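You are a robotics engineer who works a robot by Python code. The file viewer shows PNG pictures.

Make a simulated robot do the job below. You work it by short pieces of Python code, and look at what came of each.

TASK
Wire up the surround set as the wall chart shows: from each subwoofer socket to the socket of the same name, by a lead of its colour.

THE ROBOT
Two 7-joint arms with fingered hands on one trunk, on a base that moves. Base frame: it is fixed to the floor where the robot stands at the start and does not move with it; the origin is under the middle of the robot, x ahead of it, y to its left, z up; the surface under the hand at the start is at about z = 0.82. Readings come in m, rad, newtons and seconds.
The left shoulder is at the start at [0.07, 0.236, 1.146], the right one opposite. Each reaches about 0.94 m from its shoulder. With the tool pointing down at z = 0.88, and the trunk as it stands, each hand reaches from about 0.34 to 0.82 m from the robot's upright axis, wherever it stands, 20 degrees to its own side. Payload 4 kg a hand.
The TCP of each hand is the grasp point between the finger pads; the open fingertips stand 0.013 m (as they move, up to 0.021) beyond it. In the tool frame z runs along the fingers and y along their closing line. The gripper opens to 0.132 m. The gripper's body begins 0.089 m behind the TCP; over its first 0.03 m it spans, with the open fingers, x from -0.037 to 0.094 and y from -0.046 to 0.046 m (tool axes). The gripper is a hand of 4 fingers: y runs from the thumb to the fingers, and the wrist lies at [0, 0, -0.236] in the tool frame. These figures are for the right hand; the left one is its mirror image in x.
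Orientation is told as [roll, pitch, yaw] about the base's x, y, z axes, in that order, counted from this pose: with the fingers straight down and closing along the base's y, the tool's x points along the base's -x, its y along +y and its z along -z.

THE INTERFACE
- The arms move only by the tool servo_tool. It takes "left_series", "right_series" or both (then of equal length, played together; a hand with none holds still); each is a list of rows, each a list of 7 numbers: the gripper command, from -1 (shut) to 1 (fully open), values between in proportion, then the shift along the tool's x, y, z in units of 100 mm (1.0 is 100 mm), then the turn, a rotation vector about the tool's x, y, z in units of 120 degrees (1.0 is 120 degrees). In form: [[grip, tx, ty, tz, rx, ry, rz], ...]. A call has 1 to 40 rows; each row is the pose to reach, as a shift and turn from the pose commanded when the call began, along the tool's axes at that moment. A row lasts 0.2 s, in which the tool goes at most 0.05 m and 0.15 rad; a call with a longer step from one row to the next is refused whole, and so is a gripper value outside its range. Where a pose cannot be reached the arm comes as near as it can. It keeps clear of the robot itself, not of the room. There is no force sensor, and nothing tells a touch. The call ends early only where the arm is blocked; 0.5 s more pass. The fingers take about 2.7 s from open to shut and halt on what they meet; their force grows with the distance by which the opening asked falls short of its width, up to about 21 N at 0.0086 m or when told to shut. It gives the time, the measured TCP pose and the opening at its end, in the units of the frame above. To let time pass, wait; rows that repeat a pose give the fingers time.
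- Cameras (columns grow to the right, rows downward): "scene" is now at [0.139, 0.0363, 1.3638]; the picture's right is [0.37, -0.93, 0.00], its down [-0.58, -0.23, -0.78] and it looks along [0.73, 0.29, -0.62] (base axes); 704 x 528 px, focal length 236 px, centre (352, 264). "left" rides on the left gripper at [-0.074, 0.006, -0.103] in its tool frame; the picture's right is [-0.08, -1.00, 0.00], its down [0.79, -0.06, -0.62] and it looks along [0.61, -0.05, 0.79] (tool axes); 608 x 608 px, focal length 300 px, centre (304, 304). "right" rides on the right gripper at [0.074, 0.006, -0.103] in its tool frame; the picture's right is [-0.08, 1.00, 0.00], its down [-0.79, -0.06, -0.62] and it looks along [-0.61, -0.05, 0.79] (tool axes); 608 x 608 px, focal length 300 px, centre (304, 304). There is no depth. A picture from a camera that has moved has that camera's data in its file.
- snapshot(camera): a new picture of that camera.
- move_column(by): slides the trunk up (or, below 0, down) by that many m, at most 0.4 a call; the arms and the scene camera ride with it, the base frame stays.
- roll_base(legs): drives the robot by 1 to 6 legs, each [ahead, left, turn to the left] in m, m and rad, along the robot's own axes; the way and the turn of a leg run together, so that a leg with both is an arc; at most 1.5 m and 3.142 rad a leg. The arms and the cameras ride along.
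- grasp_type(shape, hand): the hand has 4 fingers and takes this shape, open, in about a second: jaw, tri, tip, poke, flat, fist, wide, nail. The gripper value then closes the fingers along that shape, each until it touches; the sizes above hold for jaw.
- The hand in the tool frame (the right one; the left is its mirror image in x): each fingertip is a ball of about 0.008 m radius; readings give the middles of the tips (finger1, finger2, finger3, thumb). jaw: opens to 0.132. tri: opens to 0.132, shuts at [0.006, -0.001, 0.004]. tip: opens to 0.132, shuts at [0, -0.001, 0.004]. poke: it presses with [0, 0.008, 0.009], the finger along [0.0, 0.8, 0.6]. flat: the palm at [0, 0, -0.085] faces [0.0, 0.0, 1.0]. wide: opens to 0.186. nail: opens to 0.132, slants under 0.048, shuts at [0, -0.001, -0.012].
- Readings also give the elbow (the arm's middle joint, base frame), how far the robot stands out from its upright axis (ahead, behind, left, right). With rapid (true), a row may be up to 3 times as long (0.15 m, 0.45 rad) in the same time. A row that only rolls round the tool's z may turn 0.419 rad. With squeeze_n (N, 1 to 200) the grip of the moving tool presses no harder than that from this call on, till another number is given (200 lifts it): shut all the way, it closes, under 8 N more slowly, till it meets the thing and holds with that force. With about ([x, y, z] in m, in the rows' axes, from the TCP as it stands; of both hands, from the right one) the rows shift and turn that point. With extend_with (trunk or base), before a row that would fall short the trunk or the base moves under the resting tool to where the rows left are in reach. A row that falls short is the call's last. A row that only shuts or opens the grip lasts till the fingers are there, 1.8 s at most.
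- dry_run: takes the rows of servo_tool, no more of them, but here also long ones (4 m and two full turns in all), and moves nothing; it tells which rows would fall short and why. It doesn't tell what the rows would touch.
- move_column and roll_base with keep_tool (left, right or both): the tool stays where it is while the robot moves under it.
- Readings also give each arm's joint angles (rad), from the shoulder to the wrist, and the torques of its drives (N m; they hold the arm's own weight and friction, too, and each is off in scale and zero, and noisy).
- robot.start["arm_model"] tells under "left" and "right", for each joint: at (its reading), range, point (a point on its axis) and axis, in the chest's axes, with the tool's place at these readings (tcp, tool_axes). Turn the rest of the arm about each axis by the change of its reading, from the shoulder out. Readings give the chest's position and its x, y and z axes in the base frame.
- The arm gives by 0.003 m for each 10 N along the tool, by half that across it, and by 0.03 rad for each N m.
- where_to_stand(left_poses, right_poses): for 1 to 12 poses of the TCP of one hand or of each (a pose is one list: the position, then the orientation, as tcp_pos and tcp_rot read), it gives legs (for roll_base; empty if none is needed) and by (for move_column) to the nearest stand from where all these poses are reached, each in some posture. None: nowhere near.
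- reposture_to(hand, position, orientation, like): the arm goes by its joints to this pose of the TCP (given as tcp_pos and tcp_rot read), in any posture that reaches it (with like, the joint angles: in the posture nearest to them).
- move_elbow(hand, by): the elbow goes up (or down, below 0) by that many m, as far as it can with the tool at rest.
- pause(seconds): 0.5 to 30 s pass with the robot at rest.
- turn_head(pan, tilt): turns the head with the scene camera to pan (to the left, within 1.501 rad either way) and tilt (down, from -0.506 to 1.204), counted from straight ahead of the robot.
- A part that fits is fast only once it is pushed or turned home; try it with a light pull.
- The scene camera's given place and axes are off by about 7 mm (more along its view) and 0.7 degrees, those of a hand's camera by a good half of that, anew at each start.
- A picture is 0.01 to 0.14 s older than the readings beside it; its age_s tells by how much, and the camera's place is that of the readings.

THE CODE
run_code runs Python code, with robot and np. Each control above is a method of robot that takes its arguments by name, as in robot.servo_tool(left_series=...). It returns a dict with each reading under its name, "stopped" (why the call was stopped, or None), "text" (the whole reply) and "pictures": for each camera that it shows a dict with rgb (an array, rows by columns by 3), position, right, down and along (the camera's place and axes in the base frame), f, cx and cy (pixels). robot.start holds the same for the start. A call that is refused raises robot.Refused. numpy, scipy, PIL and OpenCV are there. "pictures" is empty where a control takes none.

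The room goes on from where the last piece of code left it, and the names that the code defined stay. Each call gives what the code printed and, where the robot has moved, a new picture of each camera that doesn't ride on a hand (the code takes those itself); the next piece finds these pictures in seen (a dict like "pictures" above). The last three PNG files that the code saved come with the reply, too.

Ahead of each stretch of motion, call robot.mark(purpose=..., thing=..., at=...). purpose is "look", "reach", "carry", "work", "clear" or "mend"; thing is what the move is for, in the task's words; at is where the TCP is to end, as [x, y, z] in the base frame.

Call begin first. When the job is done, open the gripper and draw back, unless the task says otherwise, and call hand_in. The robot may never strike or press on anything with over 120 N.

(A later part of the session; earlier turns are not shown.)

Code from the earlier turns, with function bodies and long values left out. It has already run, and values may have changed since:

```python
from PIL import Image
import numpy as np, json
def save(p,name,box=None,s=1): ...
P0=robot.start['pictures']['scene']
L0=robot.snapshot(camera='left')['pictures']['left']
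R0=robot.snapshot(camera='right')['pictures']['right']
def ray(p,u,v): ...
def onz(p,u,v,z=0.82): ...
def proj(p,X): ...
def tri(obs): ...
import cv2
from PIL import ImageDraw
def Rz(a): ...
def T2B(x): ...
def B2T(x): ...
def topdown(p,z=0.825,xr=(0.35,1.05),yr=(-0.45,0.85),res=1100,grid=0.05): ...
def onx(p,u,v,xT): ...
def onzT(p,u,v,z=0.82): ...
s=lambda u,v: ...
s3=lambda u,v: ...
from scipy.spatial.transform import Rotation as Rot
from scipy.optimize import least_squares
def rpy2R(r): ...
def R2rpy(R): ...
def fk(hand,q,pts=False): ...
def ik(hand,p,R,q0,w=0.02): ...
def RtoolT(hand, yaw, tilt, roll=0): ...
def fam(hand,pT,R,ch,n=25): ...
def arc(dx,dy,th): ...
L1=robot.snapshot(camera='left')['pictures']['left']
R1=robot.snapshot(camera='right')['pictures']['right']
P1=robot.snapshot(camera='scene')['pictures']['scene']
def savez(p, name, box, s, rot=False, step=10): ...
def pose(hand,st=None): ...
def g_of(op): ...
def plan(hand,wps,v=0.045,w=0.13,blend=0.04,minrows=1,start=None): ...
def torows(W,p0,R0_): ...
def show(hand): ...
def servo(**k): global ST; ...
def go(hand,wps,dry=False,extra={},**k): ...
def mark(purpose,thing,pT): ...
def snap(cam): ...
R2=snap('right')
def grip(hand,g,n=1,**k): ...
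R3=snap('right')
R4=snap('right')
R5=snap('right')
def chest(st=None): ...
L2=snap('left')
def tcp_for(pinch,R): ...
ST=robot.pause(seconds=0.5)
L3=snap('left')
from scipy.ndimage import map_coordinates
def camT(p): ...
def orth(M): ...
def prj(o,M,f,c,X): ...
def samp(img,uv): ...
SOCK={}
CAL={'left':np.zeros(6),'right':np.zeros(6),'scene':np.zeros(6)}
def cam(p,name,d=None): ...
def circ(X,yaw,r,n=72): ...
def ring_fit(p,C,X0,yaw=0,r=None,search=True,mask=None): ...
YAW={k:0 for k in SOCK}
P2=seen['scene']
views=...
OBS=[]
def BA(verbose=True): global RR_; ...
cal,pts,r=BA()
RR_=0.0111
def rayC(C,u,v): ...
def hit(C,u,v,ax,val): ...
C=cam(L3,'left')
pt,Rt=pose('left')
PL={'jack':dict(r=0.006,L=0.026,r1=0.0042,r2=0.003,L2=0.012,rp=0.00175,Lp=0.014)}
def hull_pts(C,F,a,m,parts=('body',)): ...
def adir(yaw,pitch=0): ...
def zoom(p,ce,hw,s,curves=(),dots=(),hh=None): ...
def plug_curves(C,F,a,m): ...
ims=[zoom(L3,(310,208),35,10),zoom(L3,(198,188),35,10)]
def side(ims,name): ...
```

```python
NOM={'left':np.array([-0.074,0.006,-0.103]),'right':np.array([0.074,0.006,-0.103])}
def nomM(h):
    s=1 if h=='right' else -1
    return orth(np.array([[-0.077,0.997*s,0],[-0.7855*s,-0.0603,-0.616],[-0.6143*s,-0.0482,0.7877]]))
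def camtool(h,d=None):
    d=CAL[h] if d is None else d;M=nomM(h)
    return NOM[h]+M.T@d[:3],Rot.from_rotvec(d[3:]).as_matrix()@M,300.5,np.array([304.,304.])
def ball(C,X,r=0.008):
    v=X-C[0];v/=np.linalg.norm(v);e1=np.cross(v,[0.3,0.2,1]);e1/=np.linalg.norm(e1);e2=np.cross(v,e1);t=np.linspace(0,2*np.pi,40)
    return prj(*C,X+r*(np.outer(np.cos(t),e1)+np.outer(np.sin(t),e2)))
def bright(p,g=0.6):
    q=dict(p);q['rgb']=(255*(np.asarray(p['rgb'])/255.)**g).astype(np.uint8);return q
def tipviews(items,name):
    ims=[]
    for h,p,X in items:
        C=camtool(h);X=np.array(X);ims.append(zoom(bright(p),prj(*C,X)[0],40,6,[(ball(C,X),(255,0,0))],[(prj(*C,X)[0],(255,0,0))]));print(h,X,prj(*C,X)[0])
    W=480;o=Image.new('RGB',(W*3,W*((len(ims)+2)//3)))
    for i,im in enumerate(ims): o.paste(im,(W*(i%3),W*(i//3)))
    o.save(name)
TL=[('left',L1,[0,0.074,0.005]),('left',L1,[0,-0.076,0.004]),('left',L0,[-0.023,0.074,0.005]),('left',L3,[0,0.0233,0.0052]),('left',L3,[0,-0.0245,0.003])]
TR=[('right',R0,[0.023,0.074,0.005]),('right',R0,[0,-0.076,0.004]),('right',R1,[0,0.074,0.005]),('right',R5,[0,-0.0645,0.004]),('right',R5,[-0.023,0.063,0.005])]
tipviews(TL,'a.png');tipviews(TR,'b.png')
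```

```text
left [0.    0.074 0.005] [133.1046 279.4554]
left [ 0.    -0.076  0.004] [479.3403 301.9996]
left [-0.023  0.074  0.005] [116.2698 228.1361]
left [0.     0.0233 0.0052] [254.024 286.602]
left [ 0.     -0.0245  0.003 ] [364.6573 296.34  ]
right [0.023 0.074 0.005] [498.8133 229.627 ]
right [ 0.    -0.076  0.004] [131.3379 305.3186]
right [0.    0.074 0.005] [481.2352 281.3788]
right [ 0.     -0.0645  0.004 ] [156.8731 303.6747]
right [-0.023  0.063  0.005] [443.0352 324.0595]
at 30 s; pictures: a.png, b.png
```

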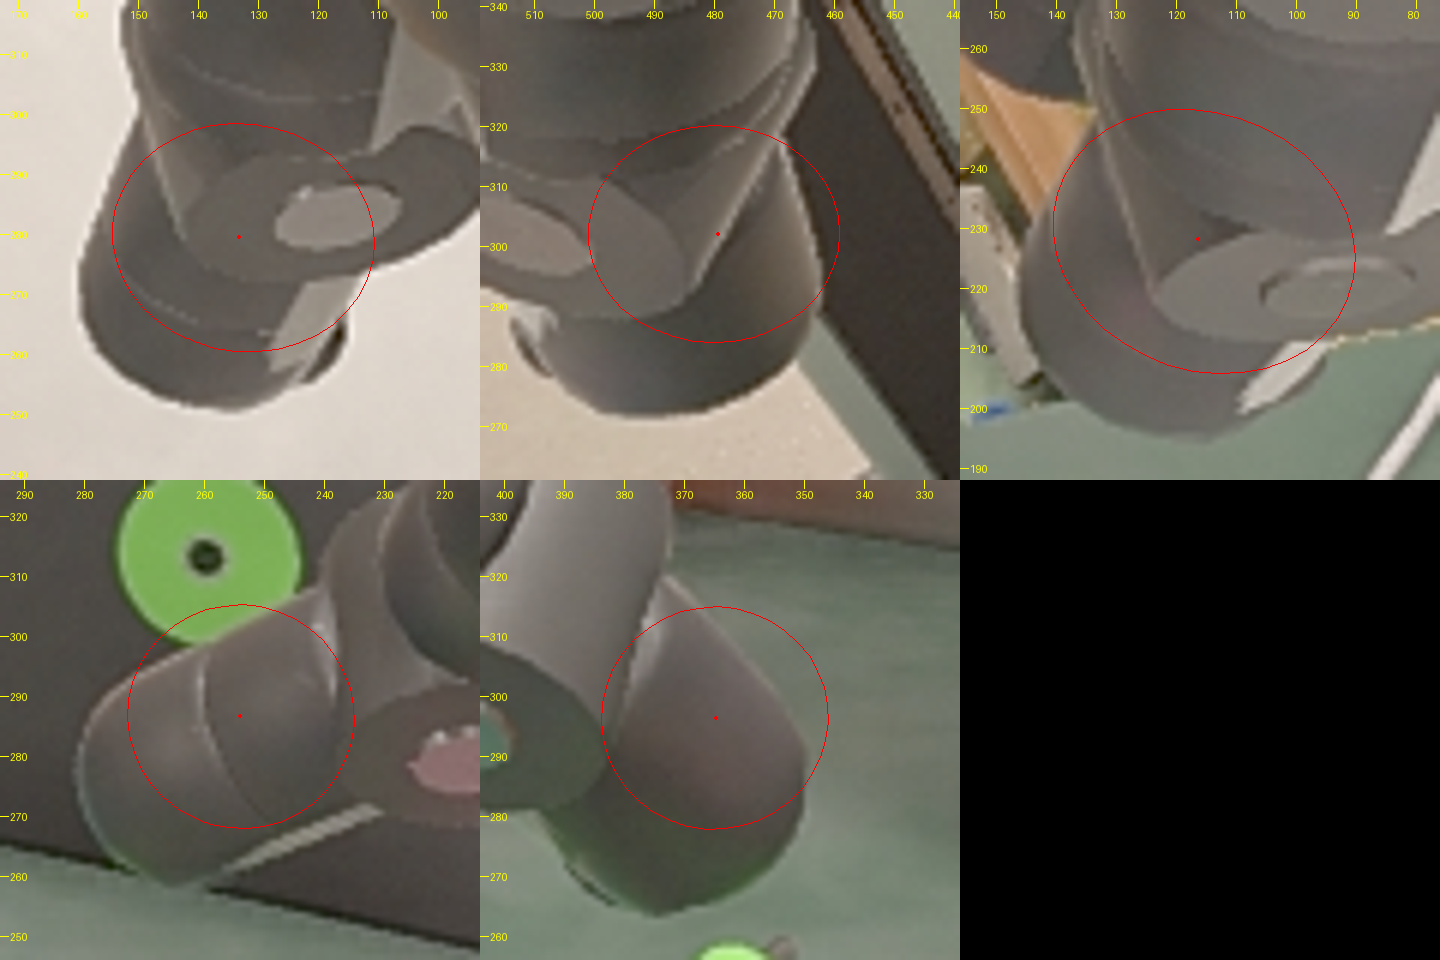

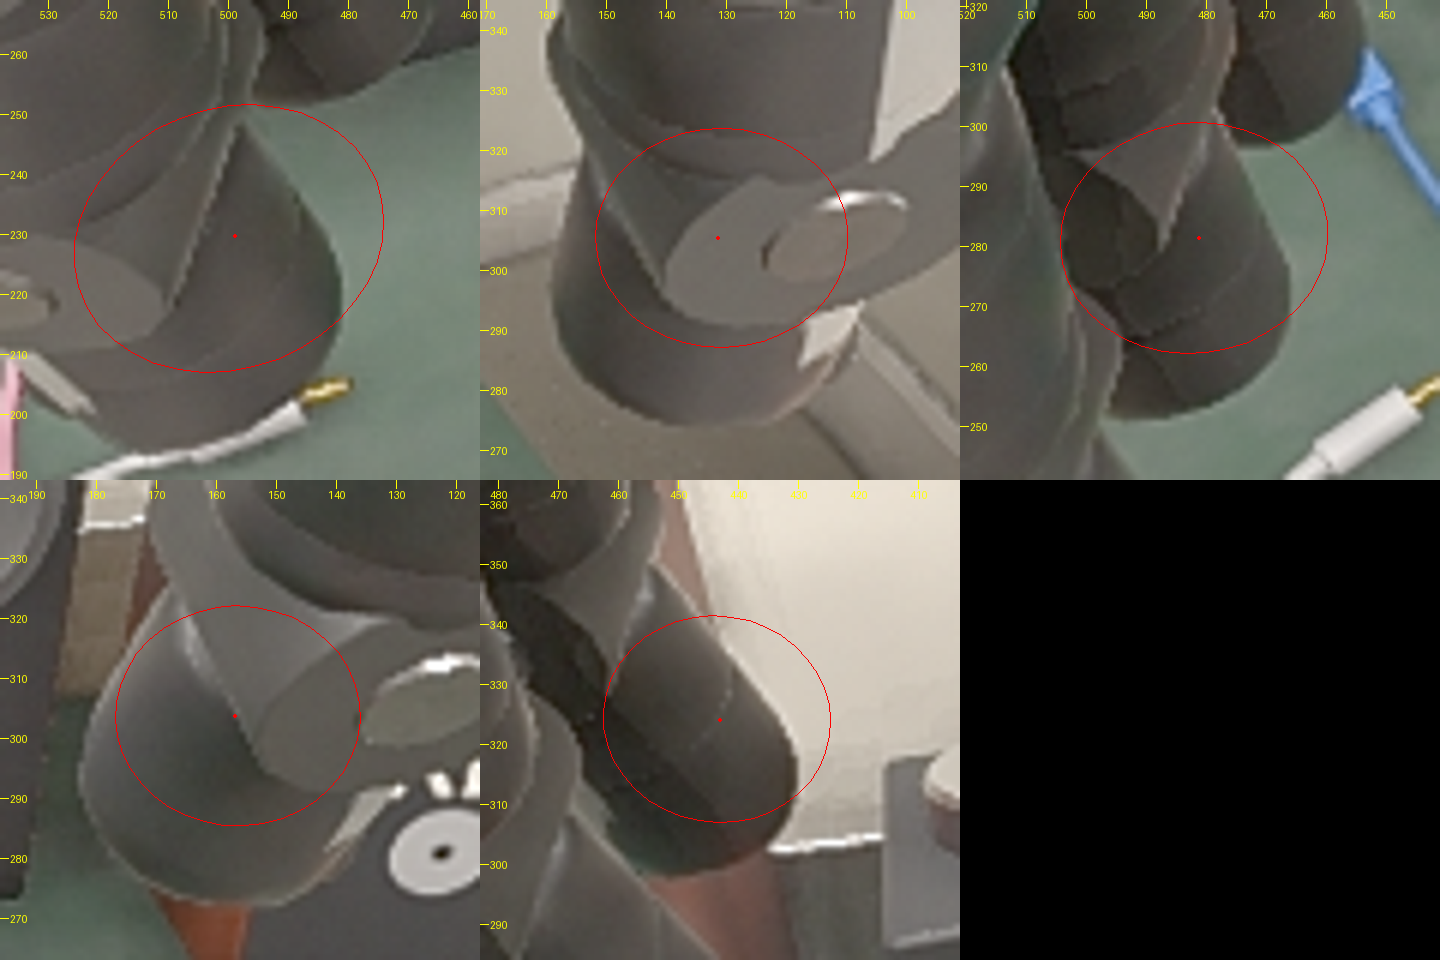

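```python
TIPOBS=[('left',np.array(X),np.array(uv)) for (_,_,X),uv in zip(TL,[(138,270),(484.5,292),(120,217.5),(262,277.5),(371,285)])]+[('right',np.array(X),np.array(uv)) for (_,_,X),uv in zip(TR,[(506.5,216.5),(135.5,295),(488,270.7),(160,293),(449,315)])]
def BA(verbose=True):
    names=sorted({n for _,n,_ in OBS});nv=len(views);cams=['left','right','scene']
    def unpack(x):
        x=x/1000
        cal={c:x[6*i:6*i+6] for i,c in enumerate(cams)};k=18
        nz=x[k:k+6*nv].reshape(nv,6);k+=6*nv
        pts={n:x[k+3*i:k+3*i+3] for i,n in enumerate(names)};return cal,nz,pts,x[-3],x[-2:]*1000
    base=[cam(p,cn,np.zeros(6)) for cn,p,_ in views]
    def f(x):
        cal,nz,pts,r,bias=unpack(x);res=[];Cs=[]
        for i,(cn,p,_) in enumerate(views):
            d=cal[cn]+nz[i];o,M,ff,cc=base[i];Cs.append((o+M.T@d[:3],Rot.from_rotvec(d[3:]).as_matrix()@M,ff,cc))
        for i,n,F in OBS:
            C=Cs[i];res+=list((prj(*C,pts[n])[0]-F['uv'])/(0.12 if F['share']>0.9 else 0.3))
            if views[i][0]!='scene' and F['share']>0.7:
                z=(pts[n]-C[0])@C[1][2];res.append((C[2]*r/z+bias[cams.index(views[i][0])]-F['rad'])/0.06)
        for c in cams: res+=list(cal[c][:3]/(0.005 if c=='scene' else 0.003))+list(cal[c][3:]/(0.008 if c=='scene' else 0.005))
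        res+=list((nz[:,:3]/0.0007).ravel())+list((nz[:,3:]/0.0015).ravel())+list(bias/0.2)
        ct={h:camtool(h,cal[h]) for h in ('left','right')}
        for h,X,uv in TIPOBS: res+=list((prj(*ct[h],X)[0]-uv)/2.0)
        lo=[n for n in names if SOCK[n][2]<0.89];zm=np.mean([pts[n][2] for n in lo]);res+=[(pts[n][2]-zm)/0.0005 for n in lo]
        sb=[n for n in names if n[0]=='s'];A=np.array([[1,pts[n][1]] for n in sb]);xx=np.array([pts[n][0] for n in sb]);res+=list((xx-A@np.linalg.lstsq(A,xx,rcond=None)[0])/0.0002)
        return np.array(res)
    x0=np.r_[np.concatenate([CAL[c] for c in cams]),np.zeros(6*nv),np.concatenate([SOCK[n] for n in names]),RR_,np.zeros(2)]*1000
    x=x0
    for it in range(4):
        r0=f(x);J=np.array([(f(x+1e-3*e)-r0)/1e-3 for e in np.eye(len(x))]).T;w=1/np.sqrt(np.sqrt(1+(r0/2.5)**2)) if it else np.ones(len(r0))
        x=x-np.linalg.lstsq(J*w[:,None],r0*w,rcond=None)[0]
    cal,nz,pts,r,bias=unpack(x);sd=np.sqrt(np.diag(np.linalg.inv(J.T@J)))
    print('rms',np.sqrt((f(x)**2).mean()),'r',r,bias)
    for i,c in enumerate(cams): print(c,cal[c]*1000,sd[6*i:6*i+6])
    print([ (prj(*camtool(h,cal[h]),X)[0]-uv).round(1).tolist() for h,X,uv in TIPOBS])
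    if verbose:
        print((nz*1000).round(1))
        for n in names: print(n,pts[n])
    return cal,pts,r,nz
cal,pts,r,nz=BA()
CAL.update(cal);SOCK.update(pts)
C=cam(L3,'left',CAL['left']+nz[10]);print('sub corner',hit(C,298.3,267.2,0,SOCK['sFRONT'][0]),hit(C,150,233.3,0,SOCK['sFRONT'][0]))
C=cam(R1,'right',CAL['right']+nz[4]);print('sub corner',hit(C,376.3,323.2,0,SOCK['sFRONT'][0]))
```

```text
rms 0.3505667794710214 r 0.01108023516692658 [0.0745 0.0539]
left [-3.5209  1.7796  1.1186  1.8711  4.4098 -3.4681] [0.5257 0.5613 0.6256 3.0336 2.6191 1.9291]
right [-2.2511  0.7892  2.8396  2.7038 -0.2888 -1.2647] [0.4322 0.4479 0.5523 1.8444 1.4426 1.4389]
scene [ 3.8251 -1.6221  2.6553 -4.1447  5.5396  4.6872] [1.4705 2.3787 1.1087 3.1115 1.9875 1.588 ]
[[0.8, 0.0], [1.6, 0.3], [2.3, -0.1], [-2.2, -0.4], [-0.2, 1.6], [-0.9, 0.9], [-1.1, 0.1], [-1.1, 0.1], [0.2, 0.4], [-1.2, -0.3]]
[[-0.  -0.  -0.1  0.2  0.   0. ]
 [ 0.1 -0.   0.2 -0.1  0.1  0.1]
 [ 0.  -0.  -0.  -0.2  0.  -0. ]
 [ 0.2  0.1 -0.2  0.5 -0.5  0.1]
 [ 0.3 -0.4 -0.3 -1.2  0.  -0.6]
 [ 0.5 -0.2 -0.  -0.1 -0.5  0.2]
 [ 0.1  0.  -0.1  0.1 -0.   0.1]
 [-0.1  0.2 -0.2  0.7  0.4  0.3]
 [ 0.  -0.1  0.5 -0.1 -0.3 -0.1]
 [-0.4  0.2 -0.2  0.2  0.6  0.3]
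 [-0.5 -0.5  0.  -0.3  0.4 -0.4]]
DC [ 0.857  -0.0595  0.8648]
FL [0.8698 0.5757 0.8648]
FR [ 0.9024 -0.1987  0.8647]
POD [0.8958 0.0487 0.8649]
RL [0.889  0.7185 0.8648]
RR [ 0.8338 -0.2923  0.8647]
pBASS [0.675  0.6479 0.8648]
pFRONT [0.6767 0.7481 0.8648]
pREAR [0.6756 0.6978 0.8648]
sBASS [0.8511 0.2531 0.8648]
sC [0.8511 0.2532 0.925 ]
sDC [0.8513 0.1528 0.8648]
sFL [0.851  0.3032 0.925 ]
sFR [0.8512 0.2029 0.9252]
sFRONT [0.8509 0.3532 0.8649]
sPOD [0.8512 0.2029 0.8648]
sREAR [0.851  0.3032 0.8649]
sRL [0.851  0.3532 0.925 ]
sRR [0.8513 0.1528 0.925 ]
sub corner [0.8509 0.3814 0.822 ] [0.8509 0.2737 0.8216]
sub corner [0.8509 0.3828 0.8229]
at 30 s; pictures: none, as the robot has not moved
```

```python
from scipy.spatial import ConvexHull
RR_=0.01108
TT=np.linspace(0,2*np.pi,40,endpoint=False)
def frame(a,roll=0):
    e1=np.cross([0,0,1],a);e1/=np.linalg.norm(e1);e2=np.cross(a,e1);c_,s_=np.cos(np.radians(roll)),np.sin(np.radians(roll))
    return np.array([a,c_*e1+s_*e2,-s_*e1+c_*e2]).T
def model_pts(m):
    K=np.c_[np.zeros(40),np.cos(TT),np.sin(TT)];ex=np.array([1.,0,0]);b=m.get('b',0.0006)
    if 'w' in m:
        Q=np.array([[0,i,j] for i in (-1,1) for j in (-1,1)],float)
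        body=np.concatenate([Q*[0,m['w']/2-u,m['h']/2-v]-ex*x for x,u,v in [(0,b,b),(b,0,b),(b,b,0),(m['L']-b,0,b),(m['L']-b,b,0),(m['L'],b,b)]])
        pin=np.r_[Q*[0,m['wp']/2,m['hp']/2],Q*[0,m['wp']/2,m['hp']/2]+ex*m['Lp']]
    else:
        body=np.r_[K*(m['r']-b),K*m['r']-ex*b,K*m['r']-ex*(m['L']-b),K*(m['r']-b)-ex*m['L']]
        pin=np.r_[K*m['rp'],K*m['rp']+ex*(m['Lp']-m['rp']*.7),K*m['rp']*.6+ex*m['Lp']]
    return dict(body=body,rel=np.r_[K*m['r1']-ex*m['L'],K*m['r2']-ex*(m['L']+m['L2'])],pin=pin,cab=np.r_[K*0.0024-ex*(m['L']+m['L2']),K*0.0032-ex*(m['L']+m['L2']+0.012)])
def hulls(C,F,Rp,m,keys=('body','rel','pin','cab')):
    MP=model_pts(m);out={}
    for k in keys:
        uv=prj(*C,F+MP[k]@Rp.T);h=ConvexHull(uv);out[k]=(uv[h.vertices],h.equations)
    return out
def sdist(H,E): return (E@H[1][:,:2].T+H[1][:,2]).max(1)
def chan(p,col):
    I=np.asarray(p['rgb']).astype(float);R_,G_,B_=I[...,0],I[...,1],I[...,2]
    return dict(green=G_-0.8*B_,pink=R_+0.0*B_,orange=R_-0.7*B_,red=R_-0.8*G_,blue=B_-0.7*R_,grey=(R_+B_)/2)[col]
def plug_edges(val,H,w,gmin,excl=None):
    out=[]
    for k in ('body','rel'):
        V=H[k][0];Vc=np.r_[V,V[:1]];seg=np.linalg.norm(np.diff(Vc,axis=0),axis=1);S=np.r_[0,np.cumsum(seg)];s=np.arange(0,S[-1],1.0)
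        Pp=np.c_[np.interp(s,S,Vc[:,0]),np.interp(s,S,Vc[:,1])];t=np.roll(Pp,-1,0)-np.roll(Pp,1,0);n=np.c_[t[:,1],-t[:,0]];n/=np.linalg.norm(n,axis=1)[:,None]
        keep=(sdist(H['rel' if k=='body' else 'body'],Pp)>1.5)&(sdist(H['cab'],Pp)>0.7)
        if excl is not None: keep&=~excl(Pp)
        Pp,n=Pp[keep],n[keep]
        if not len(Pp): continue
        ss=np.arange(-w-.5,w+.51,0.25);Q=Pp[:,None]+ss[None,:,None]*n[:,None];Vv=map_coordinates(val,[Q[...,1]-.5,Q[...,0]-.5],order=1,mode='nearest')
        G=Vv[:,:-4]-Vv[:,4:];kk=G.argmax(1);g=G.max(1)
        for i in range(len(Pp)):
            if g[i]<gmin or kk[i] in (0,G.shape[1]-1): continue
            a,b=max(0,kk[i]-4),min(G.shape[1],kk[i]+5);ww=np.clip(G[i,a:b]-0.4*g[i],0,None)+1e-9
            out.append((k,Pp[i]+n[i]*((ss[a+2:b+2]*ww).sum()/ww.sum())))
    return {k:np.array([e for kk,e in out if kk==k]).reshape(-1,2) for k in ('body','rel')}
def plug_fit(vs,col,m,F,yaw,pitch=0,roll=0,prior=None,sizes=(),ws=(5,3,2,1.5),gmin=10,excl=None,R0=np.eye(3)):
    """vs: list of (picture,camera). x = F (mm), yaw, pitch, roll, sizes (mm)"""
    x=np.r_[np.array(F)*1000,yaw,pitch,roll,[m[k]*1000 for k in sizes]];vals=[chan(p,col) for p,_ in vs];x0=x.copy()
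    def un(x): 
        mm=dict(m);mm.update({k:x[6+i]/1000 for i,k in enumerate(sizes)});return x[:3]/1000,R0@frame(adir(x[3],x[4]),x[5]),mm
    for w in ws:
        Es=[plug_edges(val,hulls(C,*un(x)),w,gmin,excl) for val,(_,C) in zip(vals,vs)]
        def f(x,pr=True):
            res=[]
            for E,(_,C) in zip(Es,vs):
                H=hulls(C,*un(x),keys=('body','rel'))
                for k in E:
                    if len(E[k]): res+=list(sdist(H[k],E[k]))
            if pr:
                res+=list((x-x0)*0.002)
                if 'w' not in m: res.append(x[5]-x0[5])
                if prior: res+=list(prior(x))
            return np.array(res)
        ne=len(f(x,False));fs=0.15*w
        for it in range(5):
            r0=f(x);J=np.array([(f(x+0.02*e)-r0)/0.02 for e in np.eye(len(x))]).T;wt=np.ones(len(r0));wt[:ne]=1/np.sqrt(1+(r0[:ne]/fs)**2)
            x=x-np.linalg.lstsq(J*wt[:,None],r0*wt,rcond=None)[0]
    e=f(x,False);inl=np.abs(e)<0.5;Jw=J*wt[:,None];sd=0.4*np.sqrt(np.diag(np.linalg.inv(Jw.T@Jw)))
    F,Rp,mm=un(x)
    return dict(F=F,R=Rp,m=mm,x=x,n=int(inl.sum()),N=len(e),rms=float(np.sqrt((e[inl]**2).mean())),sd=sd,Es=Es)
def fit_view(p,C,Fi,i=0,hw=40,s=6,extra=(),dots=()):
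    H=hulls(C,Fi['F'],Fi['R'],Fi['m']);cv_=[(np.r_[H[k][0],H[k][0][:1]],c_) for k,c_ in dict(body=(255,0,0),rel=(0,255,255),pin=(255,255,0)).items()]
    dd=[(e,(255,255,255)) for k in Fi['Es'][i] for e in Fi['Es'][i][k][::2]] if i is not None else []
    return zoom(p,prj(*C,Fi['F']-Fi['R'][:,0]*0.014)[0],hw,s,cv_+list(extra),dd+list(dots))
PL['jack']=dict(r=0.0055,L=0.026,r1=0.004,r2=0.003,L2=0.012,rp=0.00175,Lp=0.014)
vs=[(L3,cam(L3,'left',CAL['left']+nz[10])),(L2,cam(L2,'left',CAL['left']+nz[9])),(R1,cam(R1,'right',CAL['right']+nz[4]))]
ims=[]
for col,uv,yaw in [('green',(306.5,225.5),19),('pink',(196.5,207),1)]:
    F0=hit(vs[0][1],*uv,2,0.8275)
    Fi=plug_fit(vs,col,PL['jack'],F0,yaw,sizes=('r','L','r1','r2','L2'),ws=(4,3,2,1.5))
    print(col,Fi['x'],Fi['n'],Fi['N'],Fi['rms'],Fi['sd']);ims.append([fit_view(p,C,Fi,i,hw,s_) for i,((p,C),hw,s_) in enumerate(zip(vs,(35,24,17),(7,10,14)))])
    if col=='green': GA=Fi
side(ims[0],'a.png');side(ims[1],'b.png')
```

```text
code24:67: RuntimeWarning: Mean of empty slice.
  return dict(F=F,R=Rp,m=mm,x=x,n=int(inl.sum()),N=len(e),rms=float(np.sqrt((e[inl]**2).mean())),sd=sd,Es=Es)
numpy/_core/_methods.py:144: RuntimeWarning: invalid value encountered in scalar divide
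  ret = ret.dtype.type(ret / rcount)
green [814.9782 350.6647 809.2624  26.1116 -12.4384  -0.0002   5.5     21.9618
   4.      -0.131    7.9618] 0 14 nan [100.9884  60.9414  54.7218 152.1136 147.5834   0.4    200.     150.2165
 200.      94.6738 150.2165]
pink [798.708  300.0151 826.94     3.0877  -0.8345  -0.0015   5.8078  26.7021
   3.4762   2.781   10.7063] 217 220 0.16200910704157873 [  0.4617   0.0396   0.3547   0.1812   1.471    0.3991   0.032    0.664
   0.3535  13.0261 199.2459]
at 30 s; pictures: a.png, b.png
```

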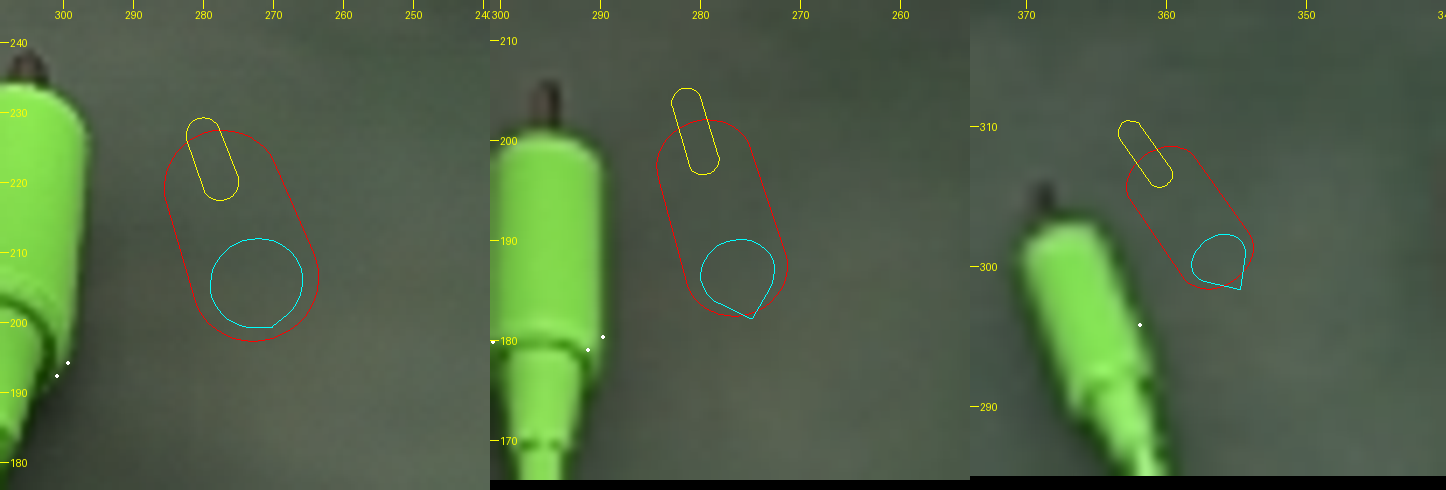

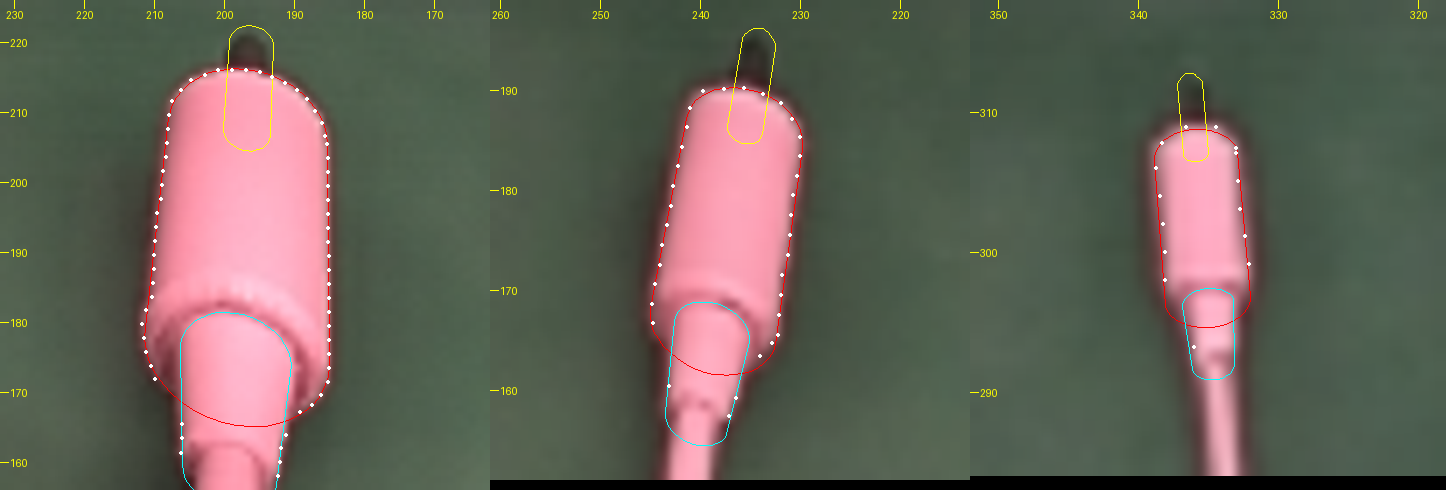

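```python
def plug_edges(val,H,w,gmin,excl=None):
    out=[]
    for k in ('body','rel'):
        V=H[k][0];Vc=np.r_[V,V[:1]];seg=np.linalg.norm(np.diff(Vc,axis=0),axis=1);S=np.r_[0,np.cumsum(seg)];s=np.arange(0,S[-1],1.0)
        Pp=np.c_[np.interp(s,S,Vc[:,0]),np.interp(s,S,Vc[:,1])];t=np.roll(Pp,-1,0)-np.roll(Pp,1,0);n=np.c_[t[:,1],-t[:,0]];n/=np.linalg.norm(n,axis=1)[:,None]
        keep=(sdist(H['rel' if k=='body' else 'body'],Pp)>1.2)&(sdist(H['cab'],Pp)>0.5)
        if excl is not None: keep&=~excl(Pp)
        Pp,n=Pp[keep],n[keep]
        if not len(Pp): continue
        ss=np.arange(-w-.5,w+.51,0.25);Q=Pp[:,None]+ss[None,:,None]*n[:,None];Vv=map_coordinates(val,[Q[...,1]-.5,Q[...,0]-.5],order=1,mode='nearest')
        G=Vv[:,:-4]-Vv[:,4:];kk=G.argmax(1);g=G.max(1)
        for i in range(len(Pp)):
            if g[i]<gmin or kk[i] in (0,G.shape[1]-1): continue
            a,b=max(0,kk[i]-4),min(G.shape[1],kk[i]+5);ww=np.clip(G[i,a:b]-0.4*g[i],0,None)+1e-9
            out.append((k,Pp[i]+n[i]*((ss[a+2:b+2]*ww).sum()/ww.sum())))
    return {k:np.array([e for kk,e in out if kk==k]).reshape(-1,2) for k in ('body','rel')}
_mp=model_pts
def model_pts(m):
    d=_mp(m);K=np.c_[np.zeros(40),np.cos(TT),np.sin(TT)];ex=np.array([1.,0,0])
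    d['cab']=np.r_[K*0.002-ex*(m['L']+m['L2']),K*0.0024-ex*(m['L']+m['L2']+0.01)];return d
def plug_fit(vs,col,m,F,yaw,pitch=0,roll=0,prior=None,sizes=(),ws=(5,3,2,1.5),gmin=10,excl=None,R0=np.eye(3)):
    x=np.r_[np.array(F)*1000,yaw,pitch,roll,[m[k]*1000 for k in sizes]];vals=[chan(p,col) for p,_ in vs];x0=x.copy()
    def un(x): 
        mm=dict(m);mm.update({k:x[6+i]/1000 for i,k in enumerate(sizes)});return x[:3]/1000,R0@frame(adir(x[3],x[4]),x[5]),mm
    pw=np.r_[[0.02]*3,[0.02]*3,[0.5]*len(sizes)]
    for w in ws:
        Es=[plug_edges(val,hulls(C,*un(x)),w,gmin,excl) for val,(_,C) in zip(vals,vs)]
        def f(x,pr=True):
            res=[]
            for E,(_,C) in zip(Es,vs):
                H=hulls(C,*un(x),keys=('body','rel'))
                for k in E:
                    if len(E[k]): res+=list(sdist(H[k],E[k]))
            if pr:
                res+=list((x-x0)*pw)
                if 'w' not in m: res.append(x[5]-x0[5])
                if prior: res+=list(prior(x))
            return np.array(res)
        ne=len(f(x,False));fs=0.15*w if w<2.5 else 0.35*w
        for it in range(5):
            r0=f(x);J=np.array([(f(x+0.02*e)-r0)/0.02 for e in np.eye(len(x))]).T;wt=np.ones(len(r0));wt[:ne]=1/np.sqrt(1+(r0[:ne]/fs)**2)
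            Jw=J*wt[:,None];x=x-np.linalg.solve(Jw.T@Jw+(1.0 if w>2.5 else 0.02)*np.eye(len(x)),Jw.T@(r0*wt))
    e=f(x,False);inl=np.abs(e)<0.5;sd=0.4*np.sqrt(np.diag(np.linalg.inv(Jw.T@Jw)))
    F,Rp,mm=un(x)
    return dict(F=F,R=Rp,m=mm,x=x,n=int(inl.sum()),N=len(e),rms=float(np.sqrt((e[inl]**2).mean())),sd=sd,Es=Es)
PL['jack']=dict(r=0.0058,L=0.0265,r1=0.0037,r2=0.0027,L2=0.0095,rp=0.00175,Lp=0.013)
ims=[];TP={}
for nm,col,uv,yaw in [('ga','green',(306.5,225.5),19),('gb','green',(361,250),8),('pa','pink',(196.5,207),3),('pb','pink',(92,181),3)]:
    F0=hit(vs[0][1],*uv,2,0.827)
    Fi=plug_fit(vs,col,PL['jack'],F0,yaw,sizes=('r','L','r1','r2'),ws=(5,4,3,2,1.5))
    print(nm,Fi['x'],Fi['n'],Fi['N'],round(Fi['rms'],2));ims.append([fit_view(p,C,Fi,i,hw,s_) for i,((p,C),hw,s_) in enumerate(zip(vs,(35,24,17),(7,10,14)))]);TP[nm]=Fi
side(ims[0],'a.png');side(ims[3],'b.png')
```

```text
ga [788.7058 361.0224 826.4184  19.4954  -0.6874   0.0194   5.8132  26.6359
   3.8323   2.7728] 205 210 0.17
gb [799.7801 406.1117 826.3134   8.8999  -1.0283  -0.0032   5.695   26.9449
   3.6515   2.6535] 179 186 0.16
pa [798.7104 300.0162 826.974    3.1381  -0.2618  -0.001    5.8128  26.4078
   3.4862   2.882 ] 228 234 0.16
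pb [800.3458 250.8723 827.7504   3.0642   0.0729  -0.0062   5.3681  26.7147
   3.5459   2.392 ] 227 256 0.2
at 30 s; pictures: a.png, b.png
```

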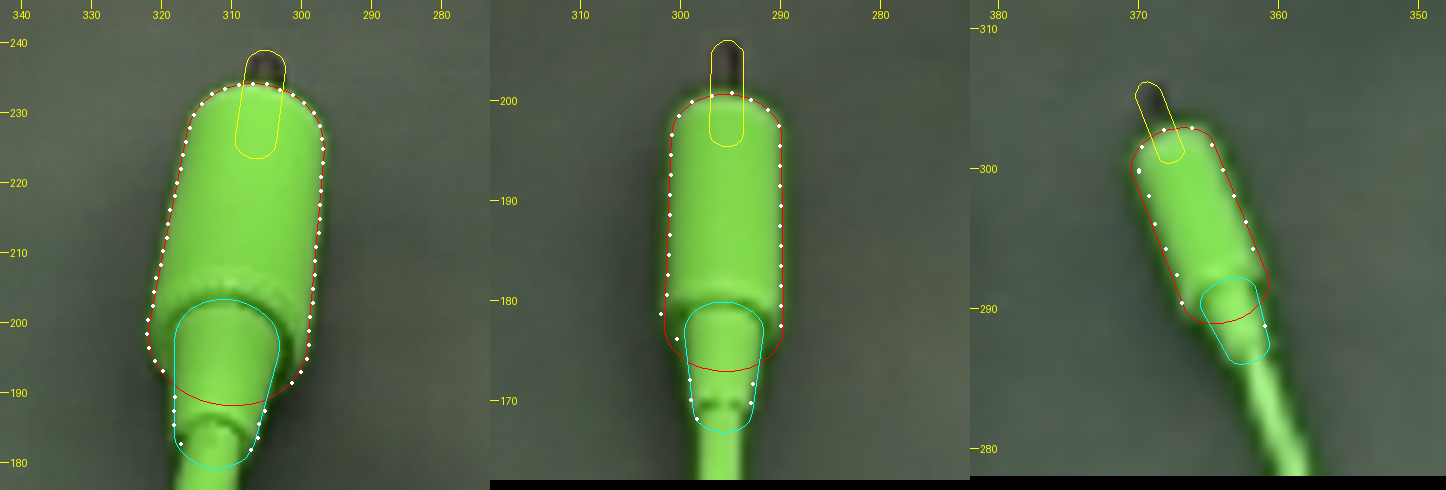

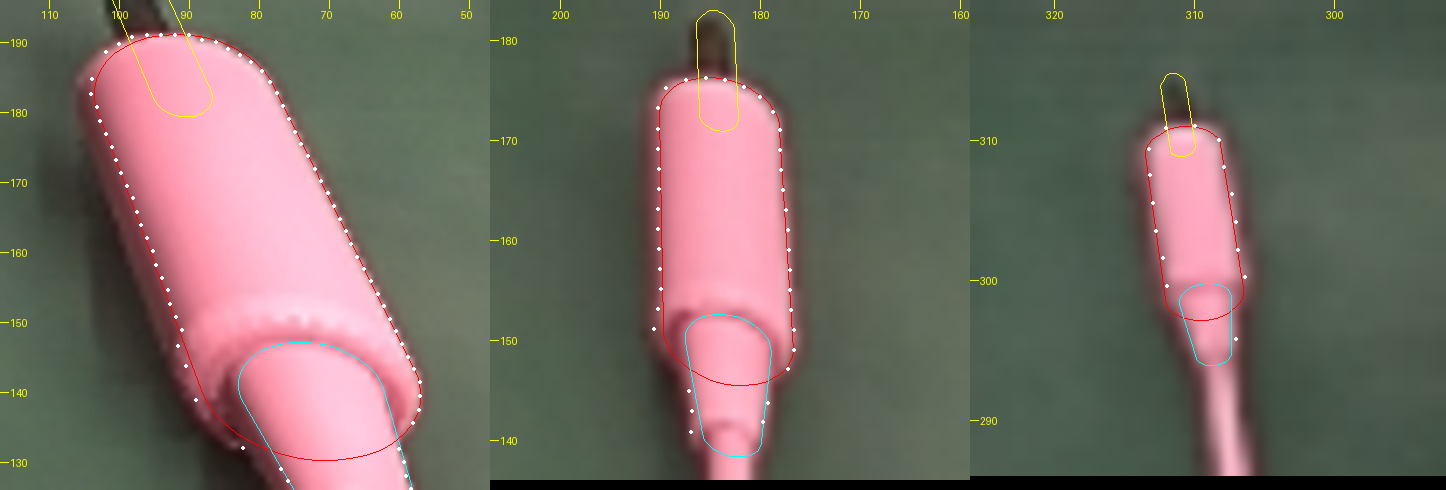

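```python
PL['jack']=dict(r=0.00585,L=0.0265,r1=0.0037,r2=0.0028,L2=0.0095,rp=0.00175,Lp=0.013)
ZT=0.8205;PIN=np.array([0,-0.0005,0.0043])
def grasp_pose(hand,F,yaw,tilt=33,back=0.0205,roll=0,z=None):
    R=RtoolT(hand,yaw,tilt,roll);P=np.array(F)-adir(yaw)*back;P[2]=ZT+0.0085 if z is None else z
    return tcp_for(P,R),R
pg,Rg=grasp_pose('left',(0.8003,0.2508,0),3.0)
mark('reach','pink lead, first plug',pg)
go('left',[(pg+[-0.008,0.004,0.035],Rg),(pg,Rg)],v=0.02,blend=0.02)
print(np.array(ST['left_fingertips']),ST['left_joint torques'])
L4=snap('left');C=cam(L4,'left')
Fi=plug_fit([(L4,C)],'pink',PL['jack'],(0.8003,0.2508,0.8265),3,prior=lambda x:[(x[2]-826.4)/1.0,x[4]/1.0])
print(Fi['x'],Fi['n'],Fi['N']);fit_view(L4,C,Fi,0,70,6).save('a.png');savez(L4,'l.png',(0,0,608,608),1.5,True,50)
```

```text
left t 32.4 p [0.7785 0.2486 0.835 ] open 0.0302 q [ 1.89  0.09 -2.18  1.49 -0.95 -0.22  1.46] elb [0.5  0.46 1.24] stopped None
  err [ 0.9943 -0.5259  2.3937] [ 0.35 -0.21  0.22]
[[-0.0232  0.1021 -0.0121]
 [-0.0014  0.0237  0.0057]
 [ 0.0232  0.1014 -0.0116]
 [ 0.0003 -0.024   0.0025]] [19.12, 0.16, 5.93, -2.36, 0.52, 0.28, 0.16]
[801.1854 250.2535 826.4152   3.2615  -0.2743   0.0153] 100 107
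at 32 s; pictures: scene, a.png, l.png
```

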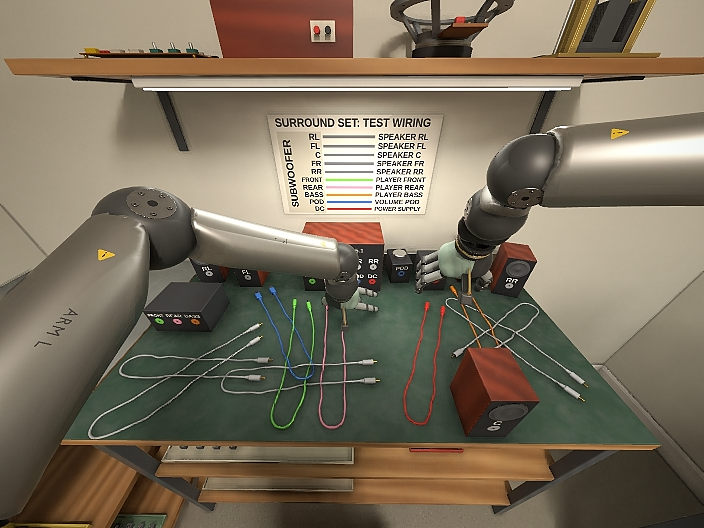

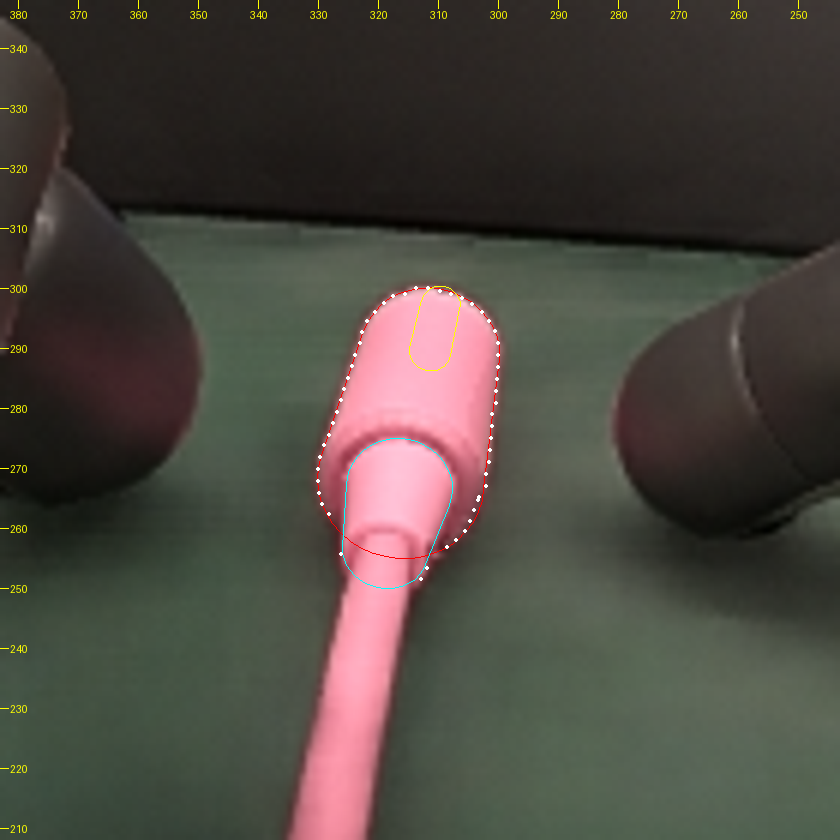

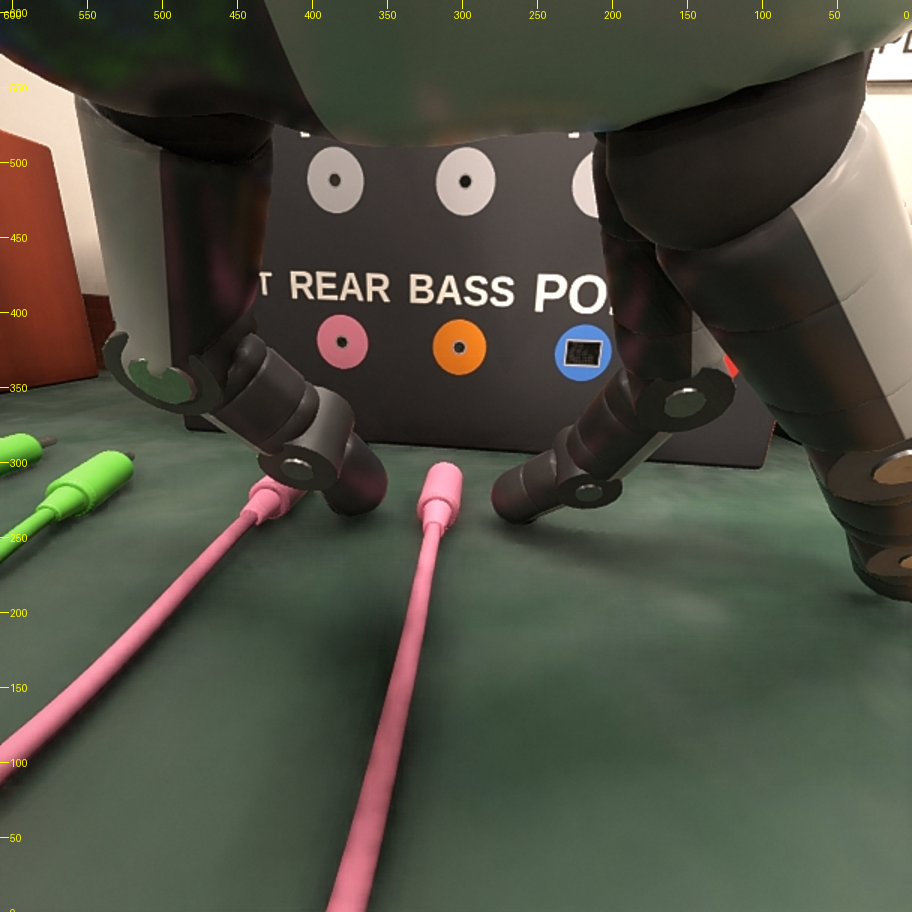

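```python
CMD={'left':(pg.copy(),Rg.copy()),'right':pose('right')}
grip('left',-1,1)
print(pose('left')[0])
L5=snap('left');C=cam(L5,'left')
Fi=plug_fit([(L5,C)],'pink',PL['jack'],Fi['F'],3,prior=lambda x:[(x[2]-826.4)/3.0])
print(Fi['x'],Fi['n'],Fi['N'],Fi['sd']);fit_view(L5,C,Fi,0,70,6).save('a.png')
```

```text
open 0.0209 [[-0.0232  0.1021 -0.0121]
 [ 0.      0.0159  0.0053]
 [ 0.0232  0.1014 -0.0116]
 [ 0.     -0.0227  0.0042]]
[0.7768 0.2501 0.835 ]
[801.4516 251.3027 826.3171   2.9642  -0.3335   0.0135] 98 105 [0.5802 0.0751 0.1938 0.1569 0.4242 0.3989]
at 33 s; pictures: scene, a.png
```

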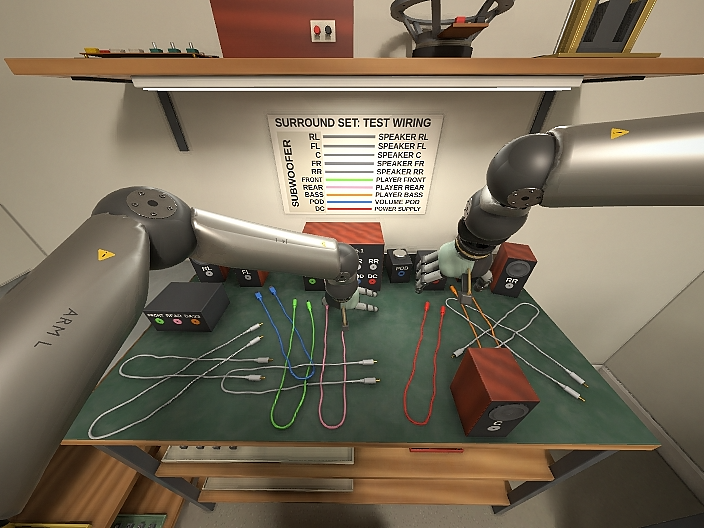

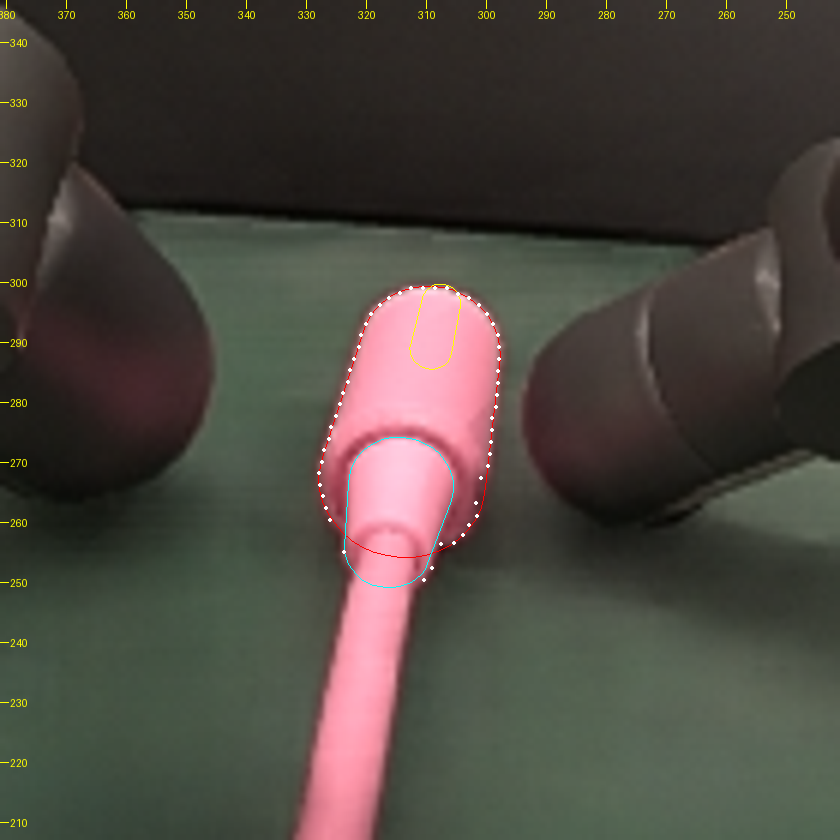

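```python
def go(hand,wps,dry=False,extra={},adapt=0.3,quiet=False,**k):
    W=plan(hand,wps,start=CMD[hand],**k)
    if dry:
        t=robot.dry_run(**{hand+'_series':torows(W[:40],*CMD[hand])})['text'];print(len(W),'rows:',t.split('\n')[0] if 'every row' in t else t);return
    while W:
        servo(**{hand+'_series':torows(W[:40],*CMD[hand])},**extra);CMD[hand]=W[:40][-1][:2];W=W[40:]
        if ST['stopped']: break
    p,R=pose(hand);pc,Rc_=CMD[hand];dr=Rot.from_matrix(R@Rc_.T).as_rotvec()
    if not quiet: show(hand)
    print('  err',((p-pc)*1000).round(1),np.degrees(dr).round(2),'tq',np.array(ST[hand+'_joint torques']))
    if ST['stopped']: CMD[hand]=(p,R)
    elif adapt: CMD[hand]=(pc+adapt*(p-pc),Rot.from_rotvec(adapt*dr).as_matrix()@Rc_)
def nudge(hand,d,g=None,**k):
    k.setdefault('adapt',0);k.setdefault('v',0.005)
    go(hand,[(CMD[hand][0]+np.array(d),CMD[hand][1],g)],**k)
nudge('left',(0,0,0.003),minrows=2)
print(np.array(ST['left_fingertips']))
L5=snap('left');C=cam(L5,'left')
Fi=plug_fit([(L5,C)],'pink',PL['jack'],Fi['F'],3,prior=lambda x:[(x[2]-826.4)/3.0])
print(Fi['x'],Fi['n'],Fi['N'],Fi['sd']);fit_view(L5,C,Fi,0,70,6).save('a.png')
```

```text
left t 34.0 p [0.7776 0.2491 0.8355] open 0.002 q [ 1.89  0.1  -2.18  1.5  -0.95 -0.22  1.46] elb [0.5  0.46 1.24] stopped None
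  err [ 0.1  0.  -0.1] [ 0.2  -0.11  0.01] tq [21.12  1.14  7.34 -2.95  0.48 -0.15  0.08]
[[-0.0232  0.1021 -0.0121]
 [-0.0007  0.0073  0.006 ]
 [ 0.0232  0.1014 -0.0116]
 [ 0.     -0.016   0.0034]]
[798.2436 250.5817 826.4113   1.0731  -3.1392  -0.0014] 8 15 [ 3.6062  0.2635  1.0918  7.0888 17.5219  0.3999]
at 34 s; pictures: scene, a.png
```

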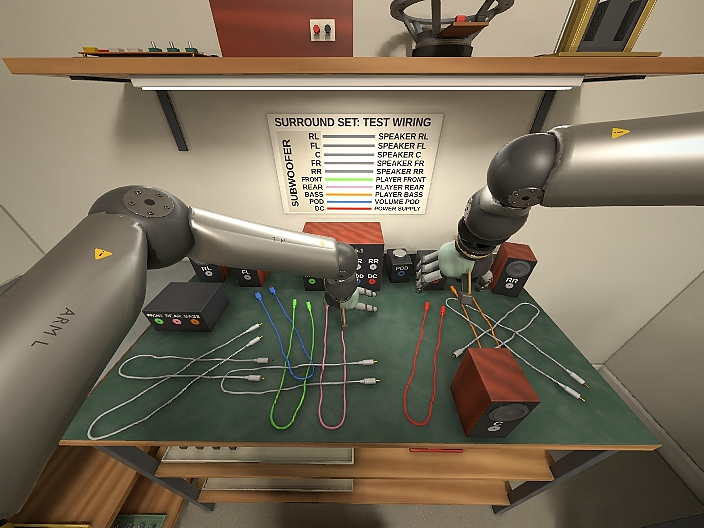

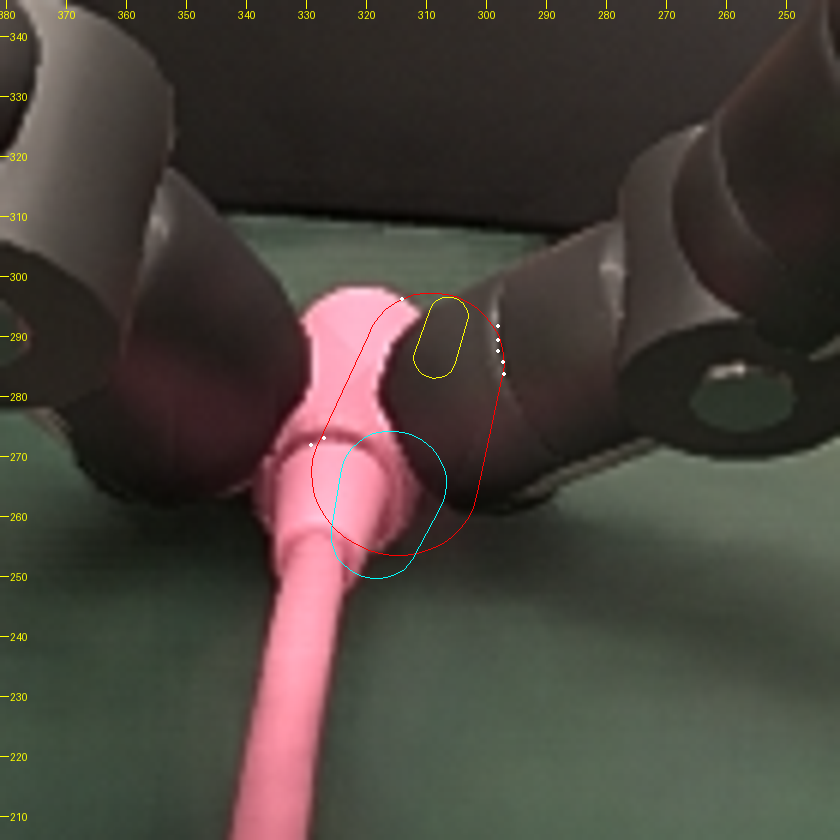

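```python
mark('carry','pink lead to subwoofer REAR',(0.828,0.303,0.868))
nudge('left',(0,0,0.015),v=0.006)
print(np.array(ST['left_fingertips']))
L6=snap('left');C=cam(L6,'left')
side([zoom(L5,(322,280),55,6),zoom(L6,(322,280),55,6)],'a.png')
```

```text
left t 35.7 p [0.7783 0.2484 0.8495] open 0.0 q [ 1.92  0.1  -2.18  1.51 -0.95 -0.19  1.47] elb [0.49 0.46 1.25] stopped None
  err [ 0.7 -0.7 -1.1] [ 0. -0. -0.] tq [22.76  0.98  7.41 -4.2   0.14 -0.56  0.07]
[[-0.0232  0.1021 -0.0121]
 [ 0.0004  0.0038  0.0063]
 [ 0.0232  0.1014 -0.0116]
 [ 0.0006 -0.0086  0.0044]]
at 36 s; pictures: scene, a.png
```

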